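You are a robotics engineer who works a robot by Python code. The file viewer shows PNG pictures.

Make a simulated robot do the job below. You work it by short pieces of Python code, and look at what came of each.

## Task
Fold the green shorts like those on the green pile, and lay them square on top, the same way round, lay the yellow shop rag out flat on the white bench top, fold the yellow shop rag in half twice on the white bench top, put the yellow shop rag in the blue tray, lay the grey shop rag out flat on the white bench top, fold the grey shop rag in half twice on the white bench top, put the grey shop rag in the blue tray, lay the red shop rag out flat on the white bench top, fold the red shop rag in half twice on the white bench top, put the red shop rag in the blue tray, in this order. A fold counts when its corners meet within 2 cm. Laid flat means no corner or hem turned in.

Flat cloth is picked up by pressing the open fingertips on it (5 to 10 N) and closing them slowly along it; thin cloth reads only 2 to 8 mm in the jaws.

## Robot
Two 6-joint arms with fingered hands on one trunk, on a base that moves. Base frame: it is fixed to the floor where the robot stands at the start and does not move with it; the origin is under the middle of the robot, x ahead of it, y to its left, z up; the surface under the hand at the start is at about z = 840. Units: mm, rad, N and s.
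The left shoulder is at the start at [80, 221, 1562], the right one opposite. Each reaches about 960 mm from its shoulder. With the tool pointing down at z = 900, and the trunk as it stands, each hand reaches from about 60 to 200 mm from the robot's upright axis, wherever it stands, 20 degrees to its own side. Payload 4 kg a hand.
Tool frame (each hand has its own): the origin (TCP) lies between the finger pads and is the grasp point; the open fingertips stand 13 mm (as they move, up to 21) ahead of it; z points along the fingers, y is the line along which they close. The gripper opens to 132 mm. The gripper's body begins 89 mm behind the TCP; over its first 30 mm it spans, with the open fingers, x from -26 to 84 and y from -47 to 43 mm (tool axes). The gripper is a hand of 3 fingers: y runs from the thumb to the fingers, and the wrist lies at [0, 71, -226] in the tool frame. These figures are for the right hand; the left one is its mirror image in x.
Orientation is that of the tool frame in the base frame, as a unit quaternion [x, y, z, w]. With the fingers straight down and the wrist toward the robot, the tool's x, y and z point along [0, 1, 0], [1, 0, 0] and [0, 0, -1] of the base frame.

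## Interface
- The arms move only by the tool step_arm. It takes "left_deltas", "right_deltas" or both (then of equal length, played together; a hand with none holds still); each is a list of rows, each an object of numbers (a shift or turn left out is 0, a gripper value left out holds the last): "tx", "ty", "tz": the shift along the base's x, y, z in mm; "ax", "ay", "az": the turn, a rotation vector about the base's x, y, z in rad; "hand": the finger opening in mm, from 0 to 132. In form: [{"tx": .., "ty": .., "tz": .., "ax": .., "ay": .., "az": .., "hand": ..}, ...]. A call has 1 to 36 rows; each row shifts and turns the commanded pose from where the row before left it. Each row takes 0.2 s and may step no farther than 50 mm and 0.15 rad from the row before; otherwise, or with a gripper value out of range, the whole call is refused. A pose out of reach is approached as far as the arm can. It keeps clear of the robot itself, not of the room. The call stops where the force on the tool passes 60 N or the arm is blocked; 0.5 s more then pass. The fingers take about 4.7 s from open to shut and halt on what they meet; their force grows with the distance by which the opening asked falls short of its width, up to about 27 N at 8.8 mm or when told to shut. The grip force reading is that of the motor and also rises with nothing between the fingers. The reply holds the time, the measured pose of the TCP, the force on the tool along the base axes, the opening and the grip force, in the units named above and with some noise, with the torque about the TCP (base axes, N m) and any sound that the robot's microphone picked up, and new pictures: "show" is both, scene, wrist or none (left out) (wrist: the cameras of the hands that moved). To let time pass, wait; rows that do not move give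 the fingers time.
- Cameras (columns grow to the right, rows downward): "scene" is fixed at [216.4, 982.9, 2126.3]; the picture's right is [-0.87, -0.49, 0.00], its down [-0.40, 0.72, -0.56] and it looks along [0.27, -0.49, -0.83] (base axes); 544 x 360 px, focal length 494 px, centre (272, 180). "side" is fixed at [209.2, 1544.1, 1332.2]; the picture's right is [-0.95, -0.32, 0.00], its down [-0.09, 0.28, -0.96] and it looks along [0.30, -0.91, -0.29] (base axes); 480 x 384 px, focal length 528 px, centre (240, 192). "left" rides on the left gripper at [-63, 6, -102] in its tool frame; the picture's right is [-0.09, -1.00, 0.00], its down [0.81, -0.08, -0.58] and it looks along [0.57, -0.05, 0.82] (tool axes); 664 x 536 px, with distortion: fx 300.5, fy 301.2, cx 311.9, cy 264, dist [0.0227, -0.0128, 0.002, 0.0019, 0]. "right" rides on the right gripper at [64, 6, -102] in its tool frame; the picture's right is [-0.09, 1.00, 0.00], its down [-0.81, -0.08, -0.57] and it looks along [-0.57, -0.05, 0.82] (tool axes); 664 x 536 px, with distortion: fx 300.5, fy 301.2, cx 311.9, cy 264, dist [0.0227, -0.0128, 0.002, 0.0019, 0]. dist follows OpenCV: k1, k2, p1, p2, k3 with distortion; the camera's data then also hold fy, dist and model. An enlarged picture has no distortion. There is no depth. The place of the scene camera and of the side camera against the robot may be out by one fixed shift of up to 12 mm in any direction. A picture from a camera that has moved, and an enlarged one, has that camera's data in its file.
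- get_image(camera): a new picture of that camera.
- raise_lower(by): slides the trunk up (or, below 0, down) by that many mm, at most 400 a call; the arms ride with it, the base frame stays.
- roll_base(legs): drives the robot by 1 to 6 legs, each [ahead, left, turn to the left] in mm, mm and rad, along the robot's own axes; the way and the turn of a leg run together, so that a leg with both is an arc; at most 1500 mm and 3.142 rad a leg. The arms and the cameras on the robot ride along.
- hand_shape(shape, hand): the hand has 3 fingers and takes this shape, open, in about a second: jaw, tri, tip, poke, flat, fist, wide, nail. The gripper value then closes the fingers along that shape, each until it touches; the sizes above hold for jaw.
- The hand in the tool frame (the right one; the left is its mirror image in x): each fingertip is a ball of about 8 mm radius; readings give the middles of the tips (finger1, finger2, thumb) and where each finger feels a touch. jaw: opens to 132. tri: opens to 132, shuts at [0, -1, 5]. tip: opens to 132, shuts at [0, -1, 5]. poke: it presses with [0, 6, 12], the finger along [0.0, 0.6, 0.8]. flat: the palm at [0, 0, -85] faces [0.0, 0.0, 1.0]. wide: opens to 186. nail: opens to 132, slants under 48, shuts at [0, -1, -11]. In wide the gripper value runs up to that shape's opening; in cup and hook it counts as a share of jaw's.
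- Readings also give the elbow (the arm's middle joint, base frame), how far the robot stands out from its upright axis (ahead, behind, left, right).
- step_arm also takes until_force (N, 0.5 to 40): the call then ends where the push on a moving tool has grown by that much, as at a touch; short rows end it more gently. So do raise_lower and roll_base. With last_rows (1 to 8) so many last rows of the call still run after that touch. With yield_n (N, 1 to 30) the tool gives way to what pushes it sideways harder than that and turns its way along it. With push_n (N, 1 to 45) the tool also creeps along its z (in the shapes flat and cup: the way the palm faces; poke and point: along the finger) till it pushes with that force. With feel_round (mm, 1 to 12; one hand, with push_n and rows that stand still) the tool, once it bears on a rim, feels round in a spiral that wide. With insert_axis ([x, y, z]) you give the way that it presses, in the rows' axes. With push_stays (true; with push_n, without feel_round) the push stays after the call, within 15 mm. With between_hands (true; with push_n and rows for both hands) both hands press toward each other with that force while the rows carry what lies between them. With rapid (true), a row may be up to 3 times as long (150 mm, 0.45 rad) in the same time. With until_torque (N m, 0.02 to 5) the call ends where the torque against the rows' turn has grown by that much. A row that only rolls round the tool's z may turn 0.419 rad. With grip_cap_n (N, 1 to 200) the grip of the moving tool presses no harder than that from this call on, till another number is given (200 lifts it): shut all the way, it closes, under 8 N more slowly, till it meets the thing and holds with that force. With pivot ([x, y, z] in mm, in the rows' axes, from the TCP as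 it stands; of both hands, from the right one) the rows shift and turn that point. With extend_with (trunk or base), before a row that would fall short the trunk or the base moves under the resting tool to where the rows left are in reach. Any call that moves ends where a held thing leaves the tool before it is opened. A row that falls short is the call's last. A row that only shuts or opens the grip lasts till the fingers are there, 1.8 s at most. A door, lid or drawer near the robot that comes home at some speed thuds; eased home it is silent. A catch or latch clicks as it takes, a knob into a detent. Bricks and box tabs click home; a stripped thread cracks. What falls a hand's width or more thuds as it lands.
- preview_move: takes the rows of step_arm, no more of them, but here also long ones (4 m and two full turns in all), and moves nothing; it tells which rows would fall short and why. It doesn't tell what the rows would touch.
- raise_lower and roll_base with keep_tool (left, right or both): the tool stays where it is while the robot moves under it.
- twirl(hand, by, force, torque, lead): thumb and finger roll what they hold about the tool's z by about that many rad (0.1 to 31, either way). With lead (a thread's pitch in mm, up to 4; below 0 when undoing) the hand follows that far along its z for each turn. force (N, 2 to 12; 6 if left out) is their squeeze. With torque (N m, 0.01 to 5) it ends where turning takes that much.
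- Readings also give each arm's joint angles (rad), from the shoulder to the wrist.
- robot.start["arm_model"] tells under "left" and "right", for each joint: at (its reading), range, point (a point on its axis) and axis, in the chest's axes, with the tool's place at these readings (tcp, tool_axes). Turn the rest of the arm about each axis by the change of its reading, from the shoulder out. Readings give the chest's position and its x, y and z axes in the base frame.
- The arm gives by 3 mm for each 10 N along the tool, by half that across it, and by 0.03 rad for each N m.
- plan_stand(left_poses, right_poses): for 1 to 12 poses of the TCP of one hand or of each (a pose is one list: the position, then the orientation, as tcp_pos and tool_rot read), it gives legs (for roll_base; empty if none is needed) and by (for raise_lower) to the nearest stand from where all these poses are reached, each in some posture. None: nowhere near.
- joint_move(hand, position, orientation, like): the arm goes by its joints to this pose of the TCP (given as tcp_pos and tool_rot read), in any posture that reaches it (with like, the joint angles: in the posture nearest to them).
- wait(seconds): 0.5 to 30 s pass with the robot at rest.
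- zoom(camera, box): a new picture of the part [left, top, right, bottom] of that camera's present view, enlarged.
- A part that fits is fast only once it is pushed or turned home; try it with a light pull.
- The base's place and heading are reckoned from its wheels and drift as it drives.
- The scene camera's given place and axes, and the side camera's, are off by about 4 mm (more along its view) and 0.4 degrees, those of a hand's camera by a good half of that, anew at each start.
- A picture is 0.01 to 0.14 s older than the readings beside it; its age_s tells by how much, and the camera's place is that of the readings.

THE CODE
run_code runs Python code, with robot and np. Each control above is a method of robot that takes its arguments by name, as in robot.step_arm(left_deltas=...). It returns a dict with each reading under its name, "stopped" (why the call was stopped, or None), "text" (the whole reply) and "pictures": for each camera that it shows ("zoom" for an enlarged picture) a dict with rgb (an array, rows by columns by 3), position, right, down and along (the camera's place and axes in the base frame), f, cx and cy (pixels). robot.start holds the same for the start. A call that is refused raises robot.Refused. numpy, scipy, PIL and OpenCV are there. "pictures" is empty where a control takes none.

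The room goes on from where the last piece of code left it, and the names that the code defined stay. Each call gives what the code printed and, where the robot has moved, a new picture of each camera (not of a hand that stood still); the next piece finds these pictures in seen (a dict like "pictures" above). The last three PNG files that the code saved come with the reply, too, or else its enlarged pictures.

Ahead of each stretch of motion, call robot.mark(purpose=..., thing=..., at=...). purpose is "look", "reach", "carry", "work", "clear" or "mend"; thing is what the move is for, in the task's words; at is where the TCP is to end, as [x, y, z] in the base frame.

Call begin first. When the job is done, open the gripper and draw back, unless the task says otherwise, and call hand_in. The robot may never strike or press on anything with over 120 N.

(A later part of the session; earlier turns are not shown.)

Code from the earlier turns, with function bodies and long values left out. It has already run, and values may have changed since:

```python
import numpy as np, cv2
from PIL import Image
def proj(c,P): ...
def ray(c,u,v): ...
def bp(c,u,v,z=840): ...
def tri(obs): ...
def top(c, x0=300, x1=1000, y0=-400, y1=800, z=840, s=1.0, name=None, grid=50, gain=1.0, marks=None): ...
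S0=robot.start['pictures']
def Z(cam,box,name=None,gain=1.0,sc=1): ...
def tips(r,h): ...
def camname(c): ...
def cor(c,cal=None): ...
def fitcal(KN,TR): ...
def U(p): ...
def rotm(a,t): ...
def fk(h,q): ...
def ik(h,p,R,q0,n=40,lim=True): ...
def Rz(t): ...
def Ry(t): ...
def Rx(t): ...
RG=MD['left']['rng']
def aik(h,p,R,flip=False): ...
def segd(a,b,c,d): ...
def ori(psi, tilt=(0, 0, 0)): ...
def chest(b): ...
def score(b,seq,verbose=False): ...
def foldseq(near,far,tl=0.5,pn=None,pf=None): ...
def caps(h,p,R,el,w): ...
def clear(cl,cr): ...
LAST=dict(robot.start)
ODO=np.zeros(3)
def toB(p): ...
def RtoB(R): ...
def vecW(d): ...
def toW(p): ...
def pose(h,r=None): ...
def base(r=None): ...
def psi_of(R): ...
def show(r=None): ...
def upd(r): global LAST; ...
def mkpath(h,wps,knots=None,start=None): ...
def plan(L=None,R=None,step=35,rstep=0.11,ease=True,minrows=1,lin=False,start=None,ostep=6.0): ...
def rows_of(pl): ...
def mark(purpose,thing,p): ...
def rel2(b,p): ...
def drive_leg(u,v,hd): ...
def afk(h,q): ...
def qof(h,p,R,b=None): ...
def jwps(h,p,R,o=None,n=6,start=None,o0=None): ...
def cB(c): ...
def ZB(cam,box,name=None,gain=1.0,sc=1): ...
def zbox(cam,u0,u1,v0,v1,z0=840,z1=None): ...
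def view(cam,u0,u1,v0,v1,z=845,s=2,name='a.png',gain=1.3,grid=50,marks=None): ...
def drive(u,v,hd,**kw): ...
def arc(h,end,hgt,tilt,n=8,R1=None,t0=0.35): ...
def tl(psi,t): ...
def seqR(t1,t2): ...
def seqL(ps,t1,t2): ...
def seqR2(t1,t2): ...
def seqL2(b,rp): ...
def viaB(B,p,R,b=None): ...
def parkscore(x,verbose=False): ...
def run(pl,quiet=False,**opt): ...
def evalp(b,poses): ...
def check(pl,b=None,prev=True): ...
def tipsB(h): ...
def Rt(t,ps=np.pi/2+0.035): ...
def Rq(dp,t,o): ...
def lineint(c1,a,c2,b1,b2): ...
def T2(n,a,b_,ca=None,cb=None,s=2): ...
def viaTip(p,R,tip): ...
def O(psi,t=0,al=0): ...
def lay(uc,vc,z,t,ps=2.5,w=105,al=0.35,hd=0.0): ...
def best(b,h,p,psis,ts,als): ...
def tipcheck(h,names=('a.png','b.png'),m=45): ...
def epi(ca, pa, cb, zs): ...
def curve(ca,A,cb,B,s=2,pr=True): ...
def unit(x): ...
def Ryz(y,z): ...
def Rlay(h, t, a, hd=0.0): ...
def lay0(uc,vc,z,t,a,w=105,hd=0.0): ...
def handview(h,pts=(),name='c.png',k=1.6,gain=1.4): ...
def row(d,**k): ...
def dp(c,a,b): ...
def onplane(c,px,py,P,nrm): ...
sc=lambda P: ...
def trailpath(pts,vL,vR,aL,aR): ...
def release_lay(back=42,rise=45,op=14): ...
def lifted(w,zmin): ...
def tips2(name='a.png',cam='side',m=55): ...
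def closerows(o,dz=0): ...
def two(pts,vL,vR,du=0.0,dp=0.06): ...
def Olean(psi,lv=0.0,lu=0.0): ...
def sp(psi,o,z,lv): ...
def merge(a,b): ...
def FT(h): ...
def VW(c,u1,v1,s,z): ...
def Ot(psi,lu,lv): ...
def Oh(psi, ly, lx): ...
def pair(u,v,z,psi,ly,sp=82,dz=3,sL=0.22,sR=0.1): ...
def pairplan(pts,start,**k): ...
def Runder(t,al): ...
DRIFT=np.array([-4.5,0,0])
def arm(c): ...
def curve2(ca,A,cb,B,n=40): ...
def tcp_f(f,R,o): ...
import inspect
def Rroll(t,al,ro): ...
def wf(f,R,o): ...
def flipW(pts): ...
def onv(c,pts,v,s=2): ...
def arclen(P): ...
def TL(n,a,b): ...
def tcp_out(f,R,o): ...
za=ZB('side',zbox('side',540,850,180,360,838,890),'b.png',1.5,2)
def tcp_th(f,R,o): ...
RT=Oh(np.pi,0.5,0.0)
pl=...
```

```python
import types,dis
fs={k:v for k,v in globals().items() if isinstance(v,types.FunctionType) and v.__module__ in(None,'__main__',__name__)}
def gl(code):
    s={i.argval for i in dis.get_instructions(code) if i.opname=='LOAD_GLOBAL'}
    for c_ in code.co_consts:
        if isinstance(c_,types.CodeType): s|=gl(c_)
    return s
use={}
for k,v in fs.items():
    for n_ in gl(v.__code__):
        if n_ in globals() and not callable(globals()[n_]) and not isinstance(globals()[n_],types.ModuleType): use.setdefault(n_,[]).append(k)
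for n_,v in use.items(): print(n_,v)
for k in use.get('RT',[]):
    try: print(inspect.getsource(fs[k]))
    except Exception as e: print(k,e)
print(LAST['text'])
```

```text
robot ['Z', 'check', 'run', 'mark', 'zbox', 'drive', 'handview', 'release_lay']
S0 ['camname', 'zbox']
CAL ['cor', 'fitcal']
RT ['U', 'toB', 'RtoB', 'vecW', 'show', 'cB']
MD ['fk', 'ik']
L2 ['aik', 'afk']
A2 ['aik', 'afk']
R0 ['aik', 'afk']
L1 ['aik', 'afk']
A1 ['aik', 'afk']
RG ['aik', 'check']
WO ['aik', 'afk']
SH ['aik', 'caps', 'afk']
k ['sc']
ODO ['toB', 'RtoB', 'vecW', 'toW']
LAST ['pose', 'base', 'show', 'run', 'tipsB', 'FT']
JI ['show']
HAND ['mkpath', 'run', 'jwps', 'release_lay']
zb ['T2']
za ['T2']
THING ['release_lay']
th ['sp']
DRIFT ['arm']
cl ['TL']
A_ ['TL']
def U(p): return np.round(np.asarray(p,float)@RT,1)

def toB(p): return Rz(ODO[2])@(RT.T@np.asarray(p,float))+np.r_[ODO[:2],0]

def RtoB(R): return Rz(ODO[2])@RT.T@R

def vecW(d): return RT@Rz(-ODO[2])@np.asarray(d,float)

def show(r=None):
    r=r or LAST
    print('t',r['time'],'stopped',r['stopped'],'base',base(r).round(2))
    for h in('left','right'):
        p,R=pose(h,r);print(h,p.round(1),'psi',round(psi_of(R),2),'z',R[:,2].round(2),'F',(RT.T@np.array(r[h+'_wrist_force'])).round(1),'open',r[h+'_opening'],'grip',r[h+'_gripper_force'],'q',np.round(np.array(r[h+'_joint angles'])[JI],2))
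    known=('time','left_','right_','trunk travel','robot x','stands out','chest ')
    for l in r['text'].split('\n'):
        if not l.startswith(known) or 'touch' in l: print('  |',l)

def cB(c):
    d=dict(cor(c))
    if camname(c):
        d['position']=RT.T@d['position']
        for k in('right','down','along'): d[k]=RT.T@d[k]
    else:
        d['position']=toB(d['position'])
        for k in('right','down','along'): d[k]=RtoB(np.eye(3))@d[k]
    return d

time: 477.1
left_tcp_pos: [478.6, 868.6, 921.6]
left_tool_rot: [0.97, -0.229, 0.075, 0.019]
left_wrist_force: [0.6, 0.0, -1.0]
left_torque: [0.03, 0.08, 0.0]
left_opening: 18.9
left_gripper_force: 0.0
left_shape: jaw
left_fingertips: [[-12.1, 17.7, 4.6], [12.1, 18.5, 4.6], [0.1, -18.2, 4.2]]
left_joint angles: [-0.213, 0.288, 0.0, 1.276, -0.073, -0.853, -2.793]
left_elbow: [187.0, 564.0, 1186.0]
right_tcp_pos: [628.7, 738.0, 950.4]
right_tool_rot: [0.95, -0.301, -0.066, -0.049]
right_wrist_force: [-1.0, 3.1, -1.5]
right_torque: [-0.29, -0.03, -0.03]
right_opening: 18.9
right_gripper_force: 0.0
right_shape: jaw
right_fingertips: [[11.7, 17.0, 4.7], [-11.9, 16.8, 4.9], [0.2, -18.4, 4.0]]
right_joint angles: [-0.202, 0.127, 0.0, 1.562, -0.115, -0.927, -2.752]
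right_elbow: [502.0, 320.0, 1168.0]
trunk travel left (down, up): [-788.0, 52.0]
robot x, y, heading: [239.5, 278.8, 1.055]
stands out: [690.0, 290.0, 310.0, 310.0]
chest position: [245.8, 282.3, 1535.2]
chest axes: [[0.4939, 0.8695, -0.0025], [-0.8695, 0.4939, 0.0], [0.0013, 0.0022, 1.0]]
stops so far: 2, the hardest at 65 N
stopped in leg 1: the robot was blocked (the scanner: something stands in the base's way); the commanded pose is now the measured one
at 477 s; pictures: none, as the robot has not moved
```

```python
w0=cor(S0['side'])['position'];b0=za['position']
ang=np.arctan2(w0[1],w0[0])-np.arctan2(b0[1],b0[0]);print(ang,ODO)
RT=Rz(ang)
PROT={n_:globals()[n_] for n_ in('RT','S0','CAL','MD','L2','A2','R0','L1','A1','RG','WO','SH','JI')}
PROT={n_:(v.copy() if isinstance(v,np.ndarray) else v) for n_,v in PROT.items()}
def guard():
    for n_,v in PROT.items():
        g=globals()[n_]
        assert (np.array_equal(g,v) if isinstance(v,np.ndarray) else g is v), 'helper name overwritten: '+n_
_run0=run;_drive0=drive
def run(pl,quiet=False,**opt):
    guard();return _run0(pl,quiet,**opt)
def drive(u,v,hd,**kw):
    guard();b=base();assert abs(b[3]-1535)<400 and np.hypot(u-b[0],v-b[1])<450,b
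    return _drive0(u,v,hd,**kw)
show()
now={c_:robot.get_image(camera=c_)['pictures'][c_]['rgb'] for c_ in('scene','side')}
for c_,n_ in(('scene','a.png'),('side','b.png')):
    im=np.hstack([S0[c_]['rgb'],now[c_]]);Image.fromarray(np.clip(cv2.resize(im,None,fx=1.5,fy=1.5)*1.4,0,255).astype(np.uint8)).save(n_)
```

```text
0.2517999999999998 [-4.5 -1.5  0. ]
t 477.1 stopped stopped in leg 1: the robot was blocked (the scanner: something stands in the base's way); the commanded pose is now the measured one base [ 303.88  210.66    0.8  1535.2 ]
left [675.4 720.5 921.6] psi -2.29 z [ 0.11 -0.1  -0.99] F [ 0.6 -0.1 -1. ] open 18.9 grip 0.0 q [-0.21  0.29  1.28 -0.07 -0.85 -2.79]
right [788.2 556.6 950.4] psi -2.44 z [-0.06  0.15 -0.99] F [-0.2  3.3 -1.5] open 18.9 grip 0.0 q [-0.2   0.13  1.56 -0.12 -0.93 -2.75]
  | stops so far: 2, the hardest at 65 N
  | stopped in leg 1: the robot was blocked (the scanner: something stands in the base's way); the commanded pose is now the measured one
at 477 s; pictures: a.png, b.png
```

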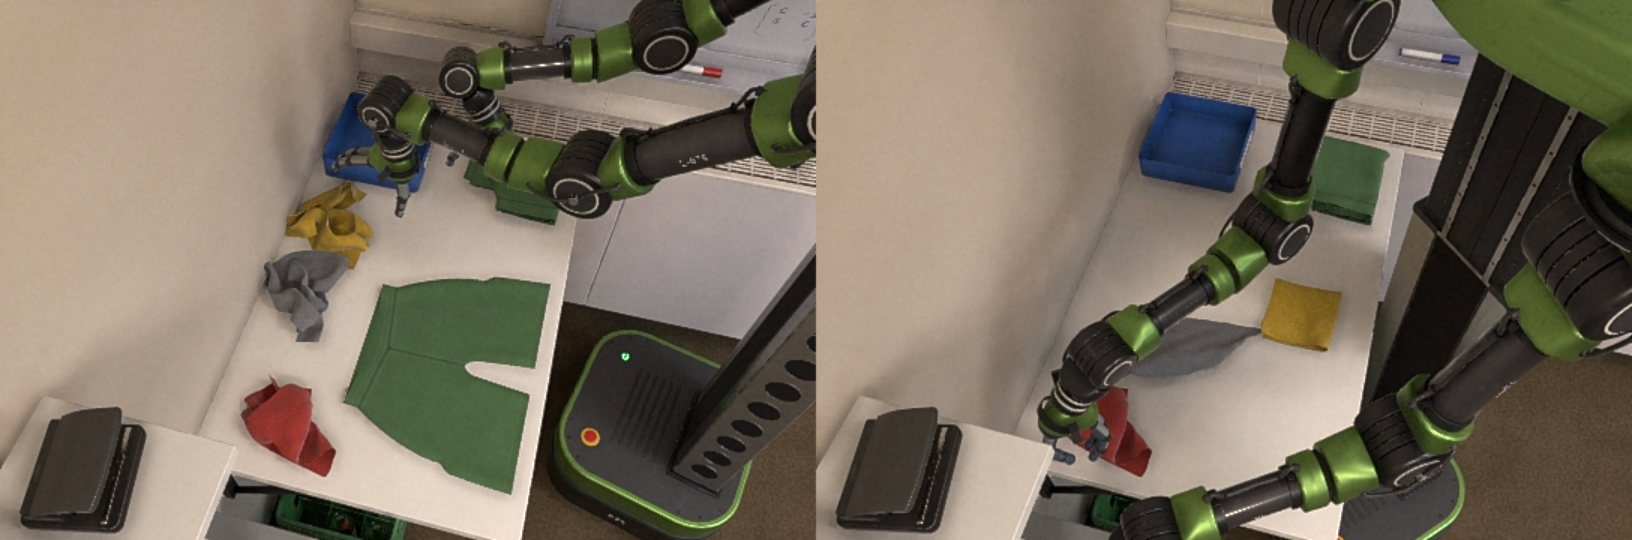

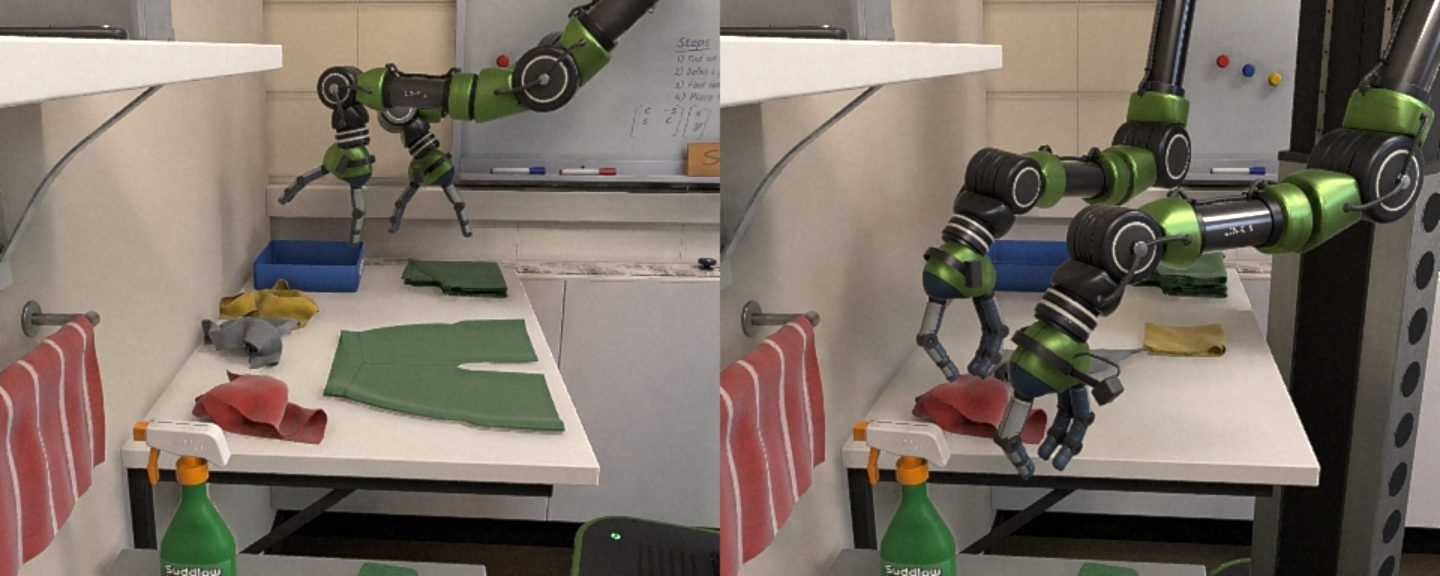

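```python
cs=cB(S0['scene'])
print([bp(cs,x,y,300).round(0) for x,y in((186,331),(270,346))])
p,R=pose('left')
pl=plan(L=[(p+np.array([-25,-35,65]),R,19)],step=25)
if check(pl):
    mark('mend','yellow shop rag',(790,215,985))
    run(pl,quiet=True)
    r=drive(181,138,0)
```

```text
[array([905., 456., 300.]), array([592., 431., 300.])]
rows 6 margin(row,joint) {'left': (0.21, 1, 5)} clear (136, 5)
every row is in reach
t 481.8 stopped None base [ 179.3   133.77   -0.01 1535.2 ]
left [762.8 209.5 987. ] psi -3.1 z [ 0.01 -0.15 -0.99] F [ 0.9  0.3 -0.8] open 18.9 grip 0.1 q [-0.25  0.18  1.62 -0.09 -1.08 -2.77]
right [764.   21.  950.7] psi 3.03 z [ 0.07  0.15 -0.99] F [ 2.6  2.7 -1.2] open 18.9 grip 0.1 q [-0.2   0.13  1.56 -0.12 -0.93 -2.75]
  | stops so far: 2, the hardest at 65 N
at 482 s; pictures: scene, right, left, side
```

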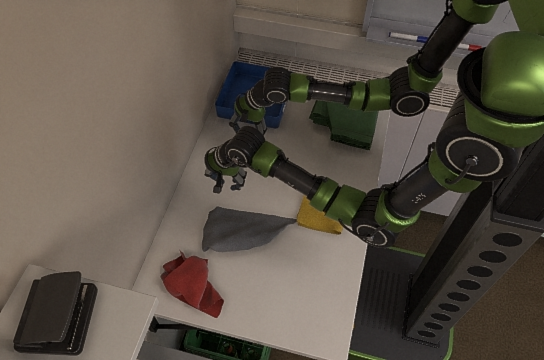

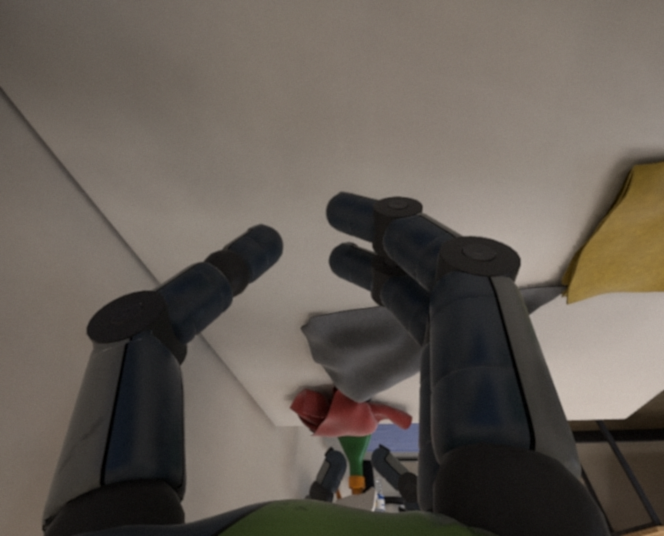

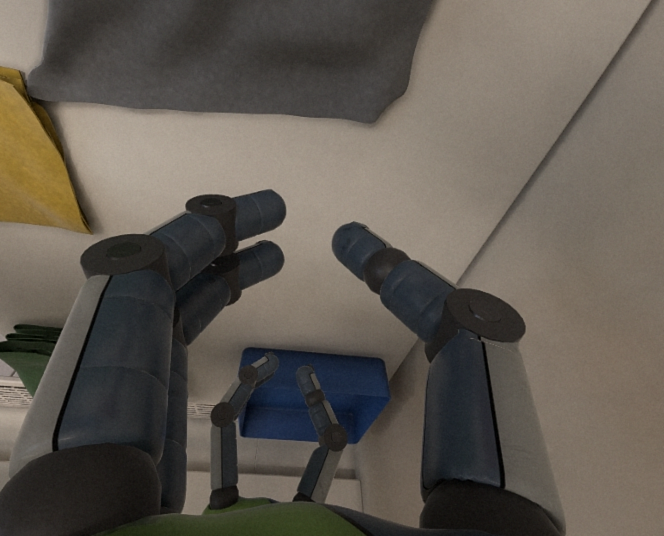

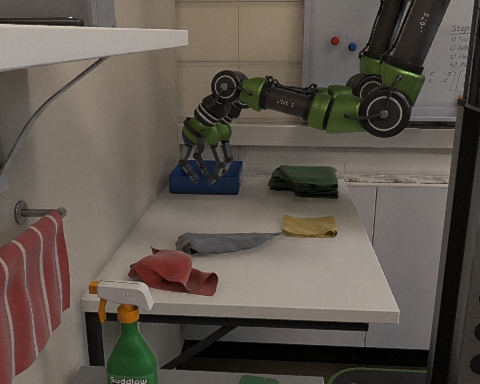

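```python
zs=tips2('a.png','side')
zc=tips2('b.png','scene')
zr=ZB('right',[530,150,664,320],'c.png',1.7,2)
print(DRIFT,ODO)
```

```text
[[744.6 220.  980.6]
 [744.8 196.  984.3]
 [781.  209.5 982.9]
 [746.4  12.1 943.3]
 [748.9  35.3 946.7]
 [782.6  19.4 947.8]] 6.028714285714286 px/mm
[[744.6 220.  980.6]
 [744.8 196.  984.3]
 [781.  209.5 982.9]
 [746.4  12.1 943.3]
 [748.9  35.3 946.7]
 [782.6  19.4 947.8]] 3.2607142857142857 px/mm
[-4.5  0.   0. ] [-4.5 -1.5  0. ]
at 482 s; pictures: a.png, b.png, c.png
```

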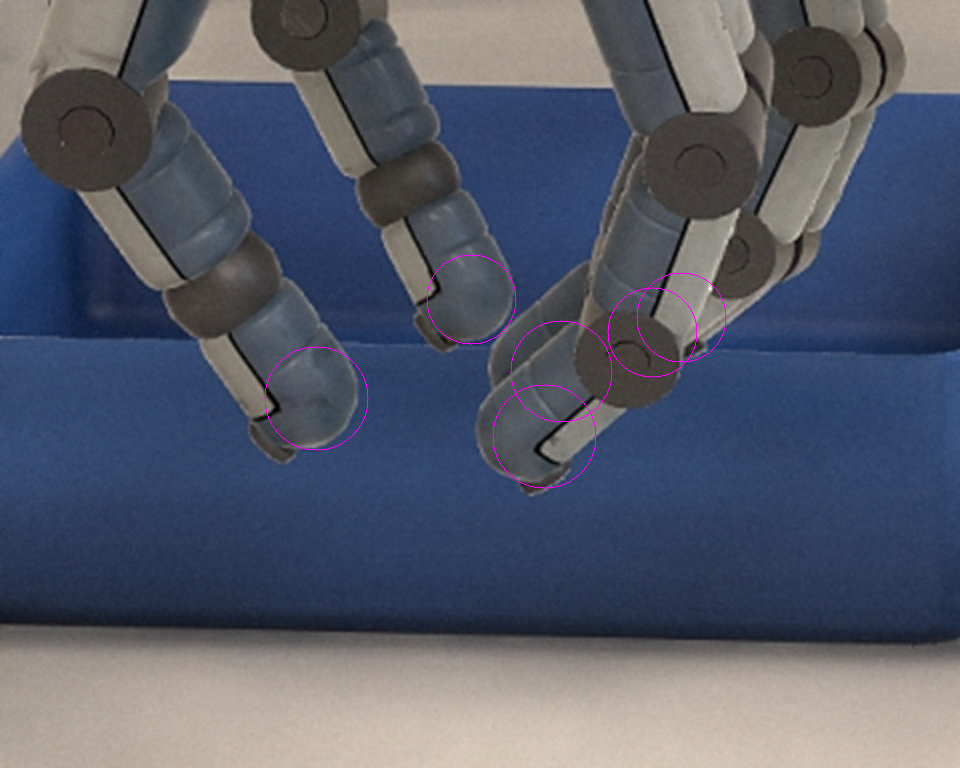

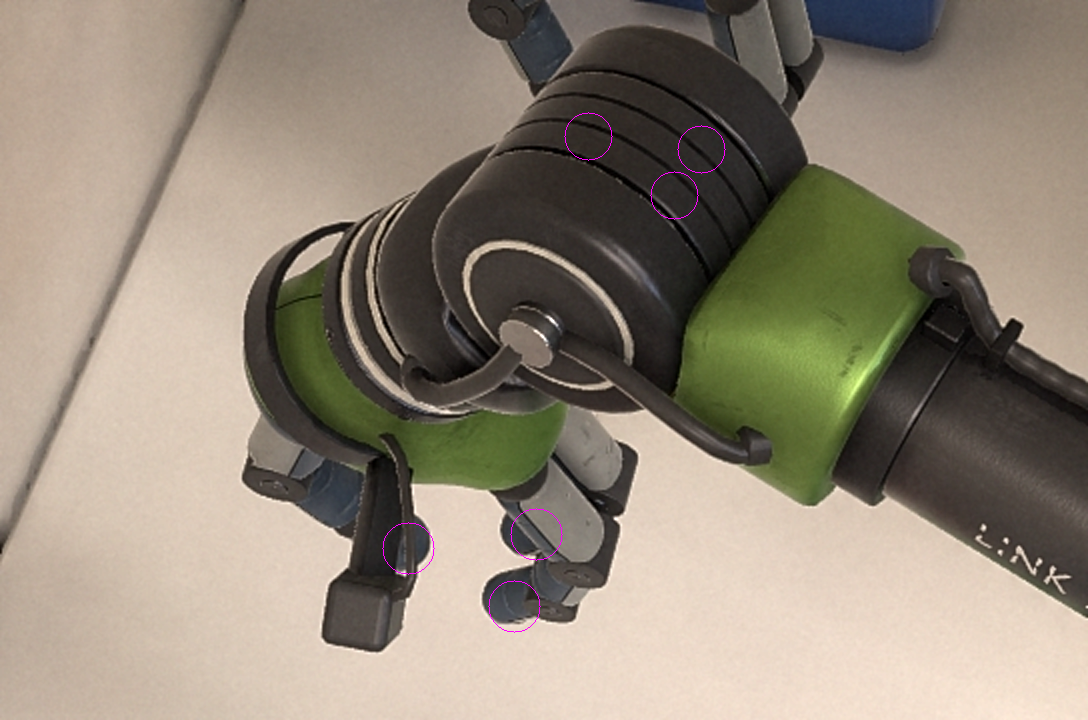

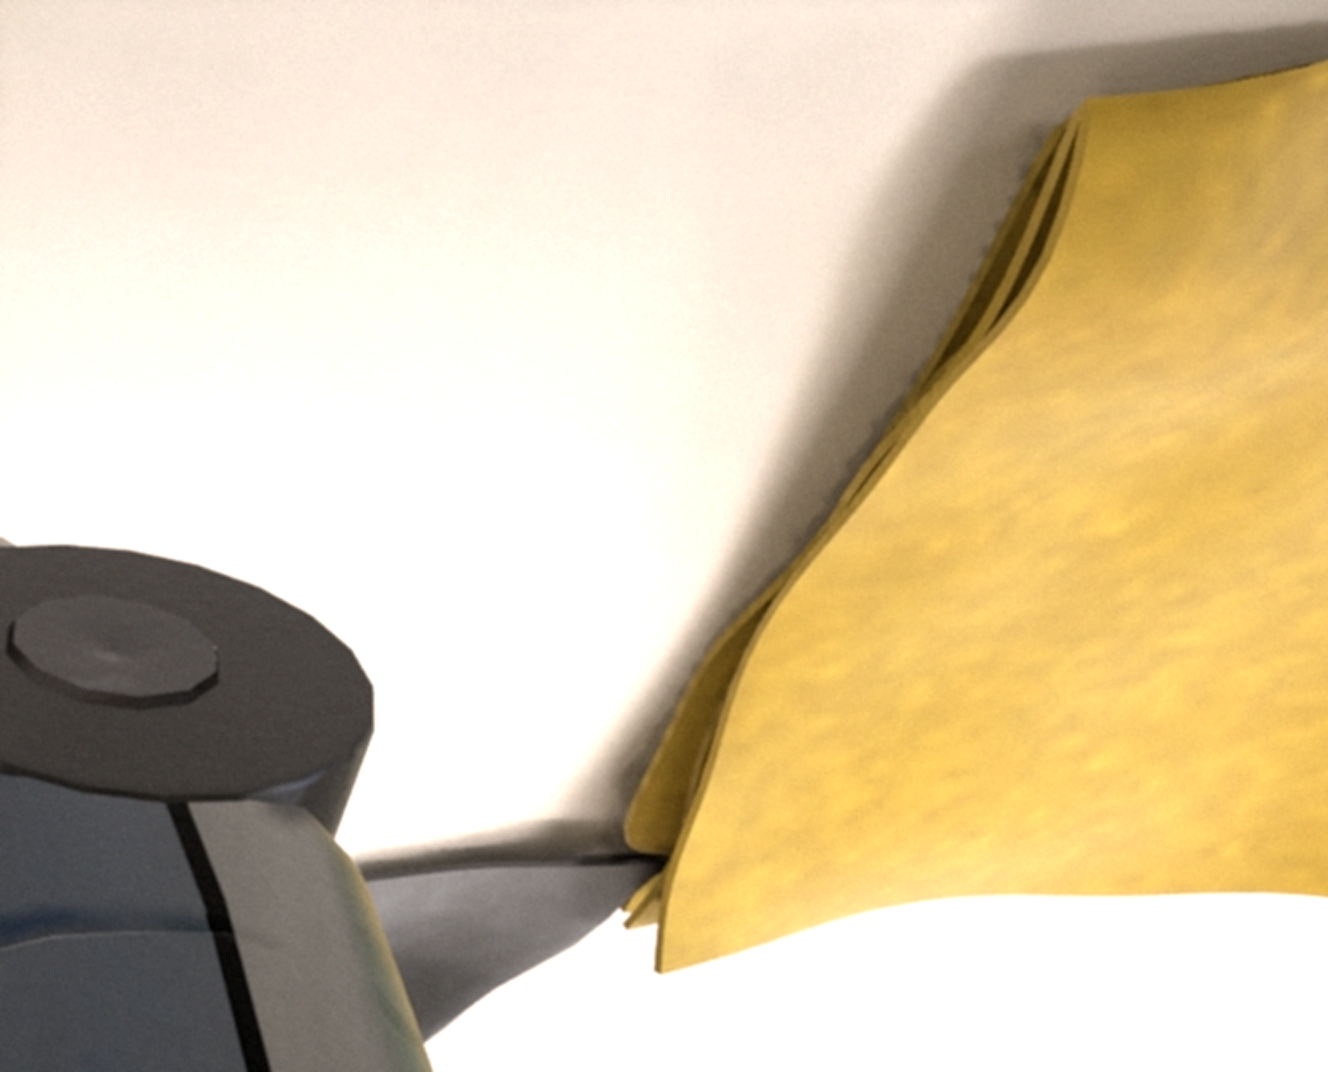

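```python
DRIFT=np.array([-1.5,1.0,0.0])
Rthumb=Oh(np.pi,0.5,0.0)
pl=plan(L=[((690,340,1010),Oh(2.4,-0.1,-0.25),30),((620,420,1020),Oh(1.8,-0.3,-0.2),40)],R=[((660,120,935),Oh(np.pi-0.05,0.25,0.07),34),(tcp_th((594,180,858),Rthumb,44),Rthumb,44)],step=30)
if check(pl):
    mark('reach','yellow shop rag',pl['right'][0][-1])
    run(pl)
zr=ZB('right',zbox('right',545,590,150,220,840,865),'c.png',1.7,2)
za=ZB('side',zbox('side',520,610,165,220,838,875),'a.png',1.6,2)
print(np.round(tipsB('right'),1))
```

```text
rows 15 margin(row,joint) {'left': (-0.13, 3, 5), 'right': (0.25, 0, 5)} clear (136, 0)
left hand would fall short: row 3, 4, 5, 6, 7, 8, 9, 10, 11, 12, 13, 14, 15 (row 3: joint 6 at its end (1 is at the shoulder); short by 16.0 mm and 0.087 rad; the last pose is in reach with the trunk moved by 50.0 mm; with extend_with the robot looks for a place from which the rows are in reach)
[[746.4  12.1 943.3]
 [748.9  35.3 946.7]
 [782.6  19.4 947.8]]
at 482 s; pictures: scene, side, c.png, a.png
```

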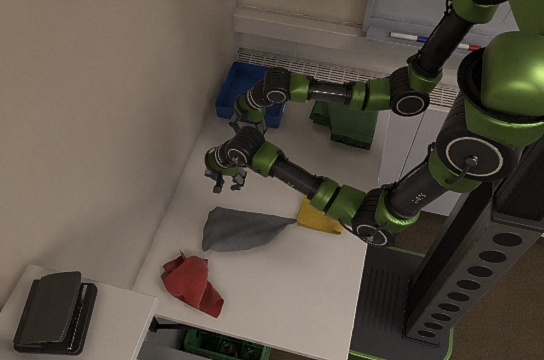

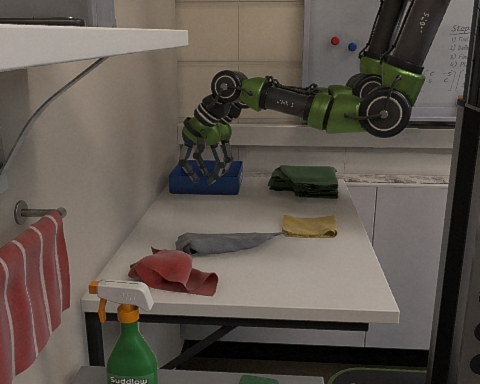

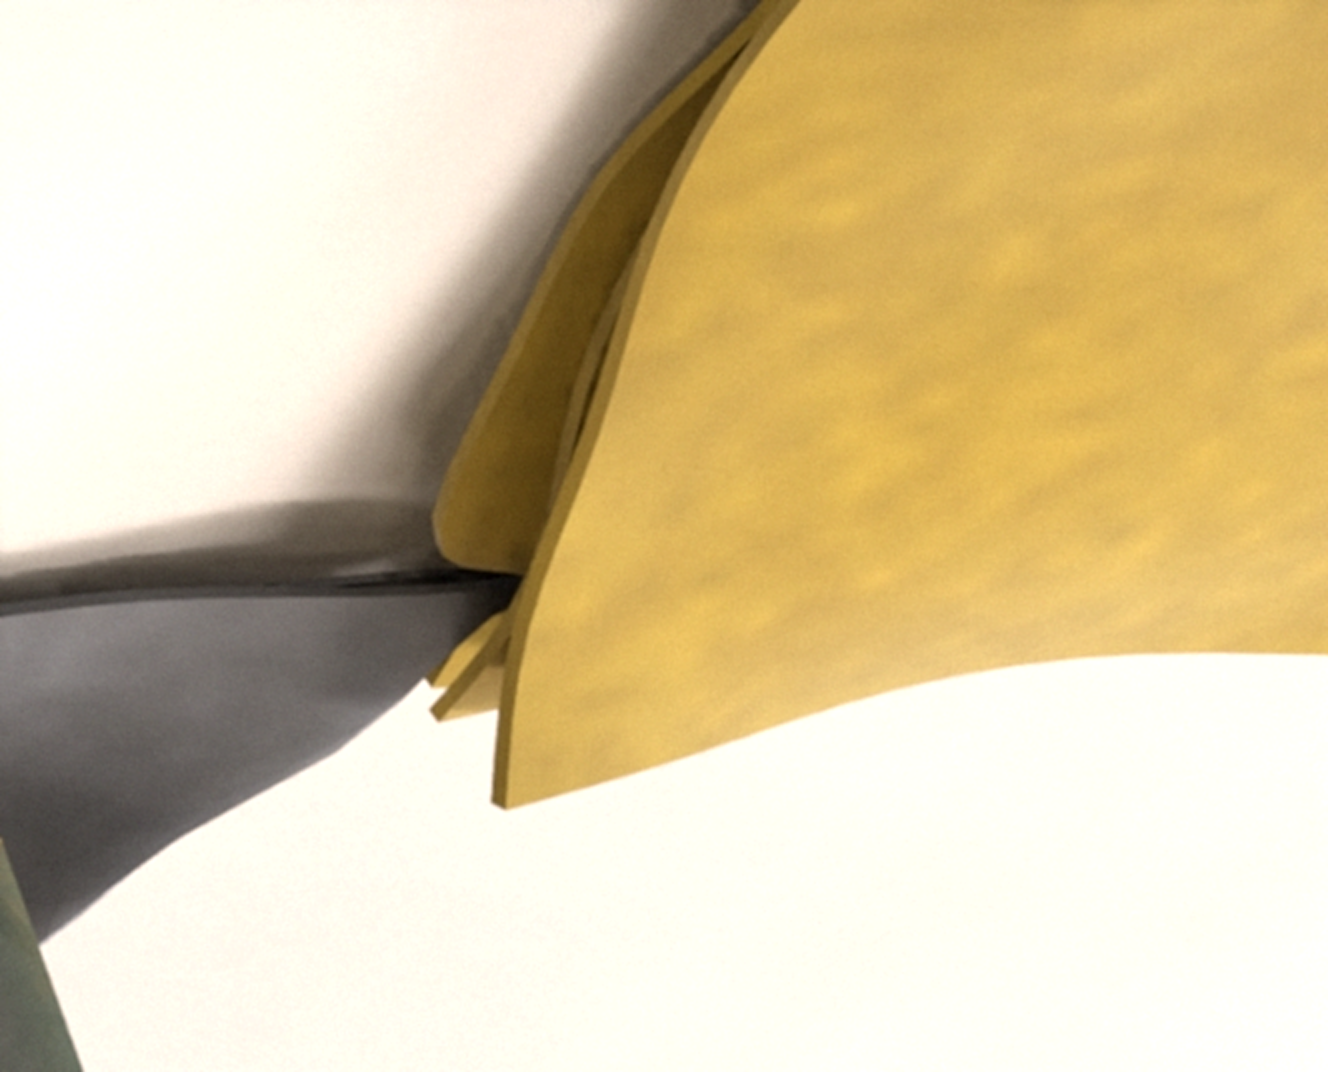

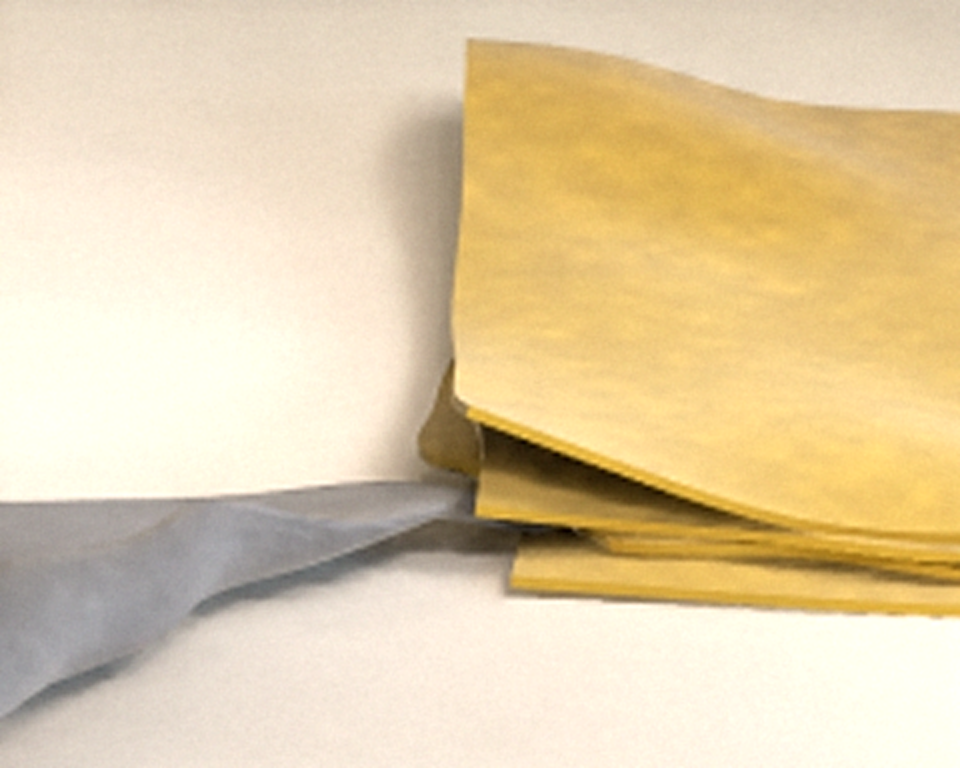

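```python
A_=arm(za)
T2('A',(511,586),(430,683),A_,zr);T2('Th',(477,512),(435,716),A_,zr);T2('T',(468,411),(500,805),A_,zr);T2('bulge',(418,440),(435,520),A_,zr)
pl=plan(L=[((690,340,1010),Oh(-2.4,-0.1,-0.2),30),((620,430,1030),Oh(-1.7,0.1,-0.2),40)],R=[((660,120,935),Oh(np.pi-0.05,0.25,0.07),34),(tcp_th((594,180,858),Rthumb,44),Rthumb,44)],step=30)
if check(pl):
    mark('reach','yellow shop rag',pl['right'][0][-1])
    run(pl)
    zr=ZB('right',zbox('right',545,600,150,220,840,865),'c.png',1.7,2)
    za=ZB('side',zbox('side',520,610,165,220,838,875),'a.png',1.6,2)
    print(np.round(tipsB('right'),1))
```

```text
A [560.6 212.8 840.9] [1.6, 1.6]
Th [564.2 209.  847. ] [1.8, 1.8]
T [565.3 207.1 857. ] [1.7, 1.7]
bulge [570.2 187.  845.8] [2.1, 2.1]
rows 15 margin(row,joint) {'left': (0.22, 0, 5), 'right': (0.25, 0, 5)} clear (115, 8)
every row is in reach
t 485.3 stopped None base [ 178.73  135.16   -0.01 1535.2 ]
left [ 620.   430.7 1030.1] psi -1.71 z [ 0.19 -0.13 -0.97] F [ 1.1 -0.2 -1.8] open 38.6 grip 0.0 q [ 0.12 -0.15  2.13 -0.53 -1.62 -1.87]
right [568.9 181.  876.4] psi 3.14 z [-0.48  0.   -0.88] F [ 1.6  1.3 -2.1] open 43.2 grip 0.1 q [-0.65  0.2   1.29 -0.12 -1.33 -2.48]
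  | left joints allow a turn about the tool's z of: [1.047, -0.524]
  | right joints allow a turn about the tool's z of: [1.745, -0.349]
  | stops so far: 2, the hardest at 65 N
[[540.  169.  885.5]
 [540.3 192.7 886. ]
 [593.9 180.5 857.4]]
at 485 s; pictures: scene, right, left, side, c.png, a.png
```

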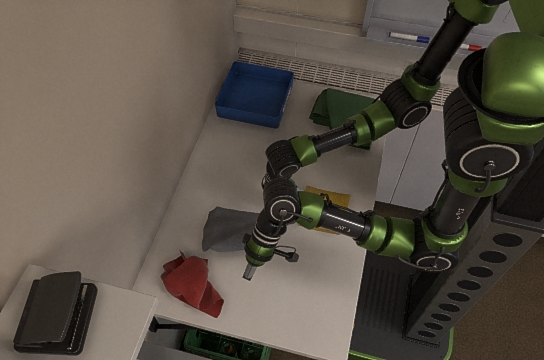

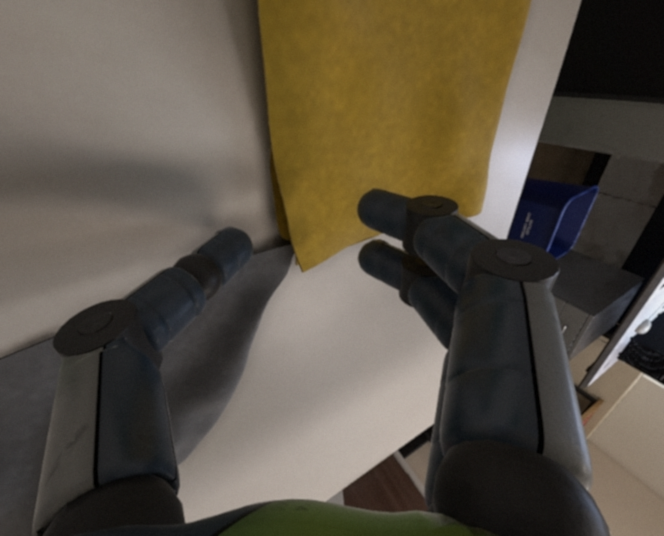

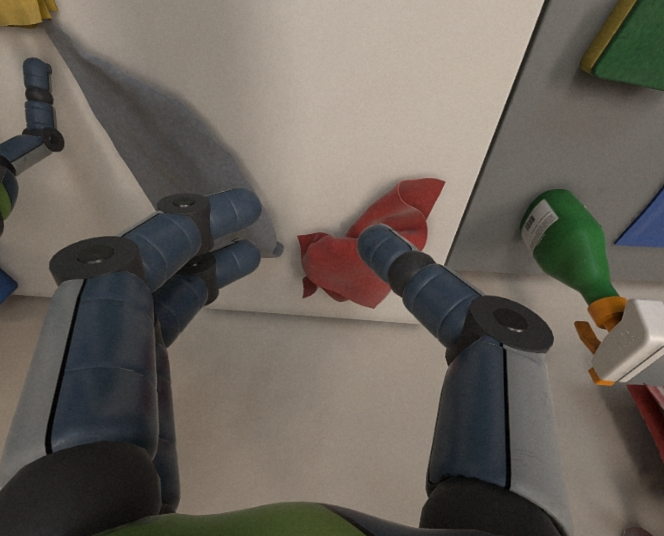

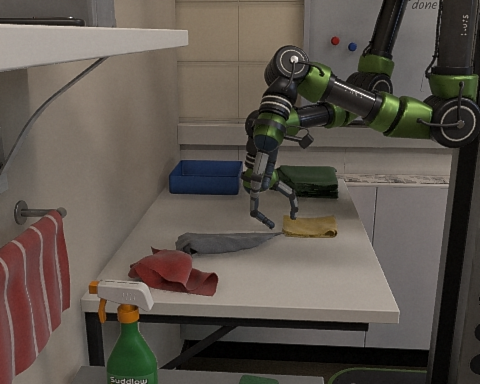

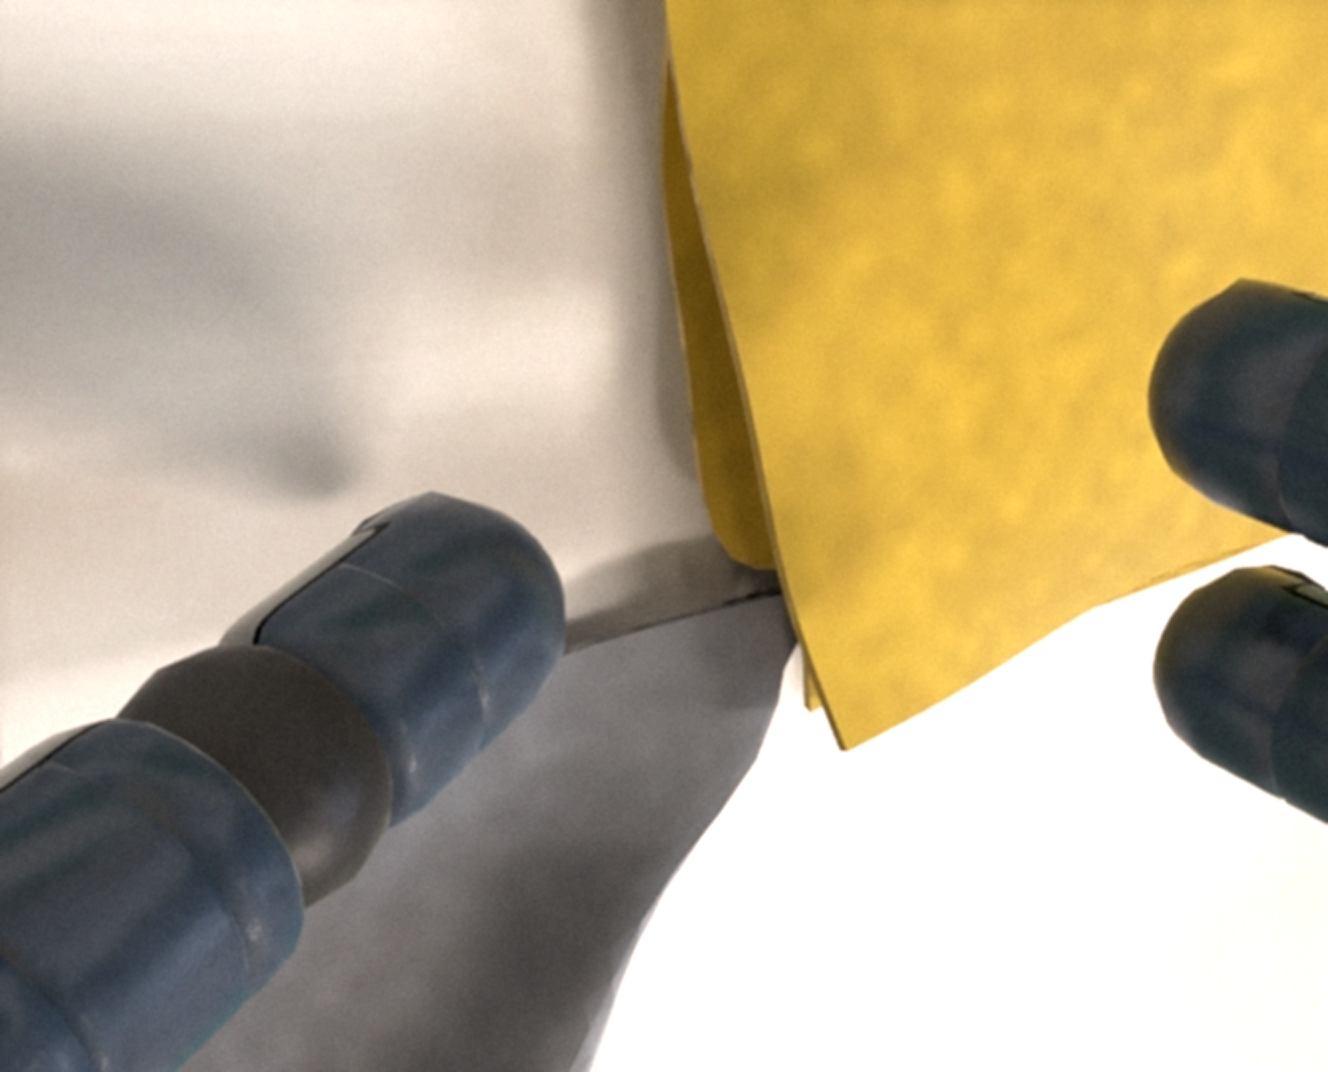

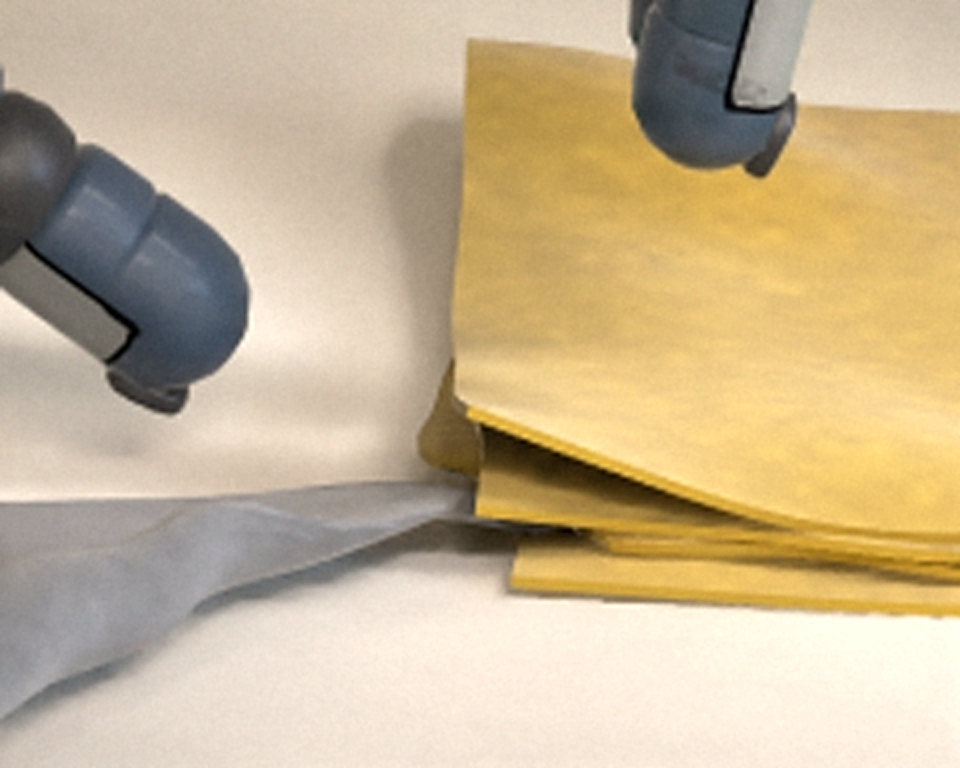

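```python
Rt2=Oh(np.pi,0.82,0.0)
def wt(f,R,o=44): return (tcp_th(f,R,o),R,o)
pl=plan(R=[wt((587,180,852),Rt2),wt((582,180,850.5),Rt2)],step=6,rstep=0.08)
if check(pl):
    mark('mend','yellow shop rag',tcp_th((565,180,870),Rt2,44))
    run(pl)
    print(FT('right'),np.round(tipsB('right'),1))
    zr=ZB('right',zbox('right',545,600,150,220,840,865),'c.png',1.7,2)
    za=ZB('side',zbox('side',520,610,165,220,838,875),'a.png',1.6,2)
```

```text
rows 7 margin(row,joint) {'right': (0.4, 5, 5)} clear (157, 0)
every row is in reach
t 487.7 stopped None base [ 179.07  135.28   -0.01 1535.2 ]
left [ 620.   430.7 1029.9] psi -1.71 z [ 0.18 -0.13 -0.97] F [ 0.5  1.2 -2. ] open 38.6 grip 0.1 q [ 0.12 -0.15  2.13 -0.53 -1.62 -1.87]
right [563.8 179.3 875. ] psi -3.14 z [-0.73 -0.   -0.68] F [ 1.1  1.4 -2.4] open 43.5 grip 0.1 q [-0.57  0.4   0.92  0.06 -1.42 -2.6 ]
  | right joints allow a turn about the tool's z of: [0.698, -0.349]
  | stops so far: 2, the hardest at 65 N
(array([ 1.07656203,  1.37514152, -2.4       ]), array([-0.15077552,  0.29692885,  0.32      ])) [[539.4 167.1 892.7]
 [539.6 190.8 893.1]
 [581.6 179.  849.1]]
at 488 s; pictures: scene, right, side, c.png, a.png
```

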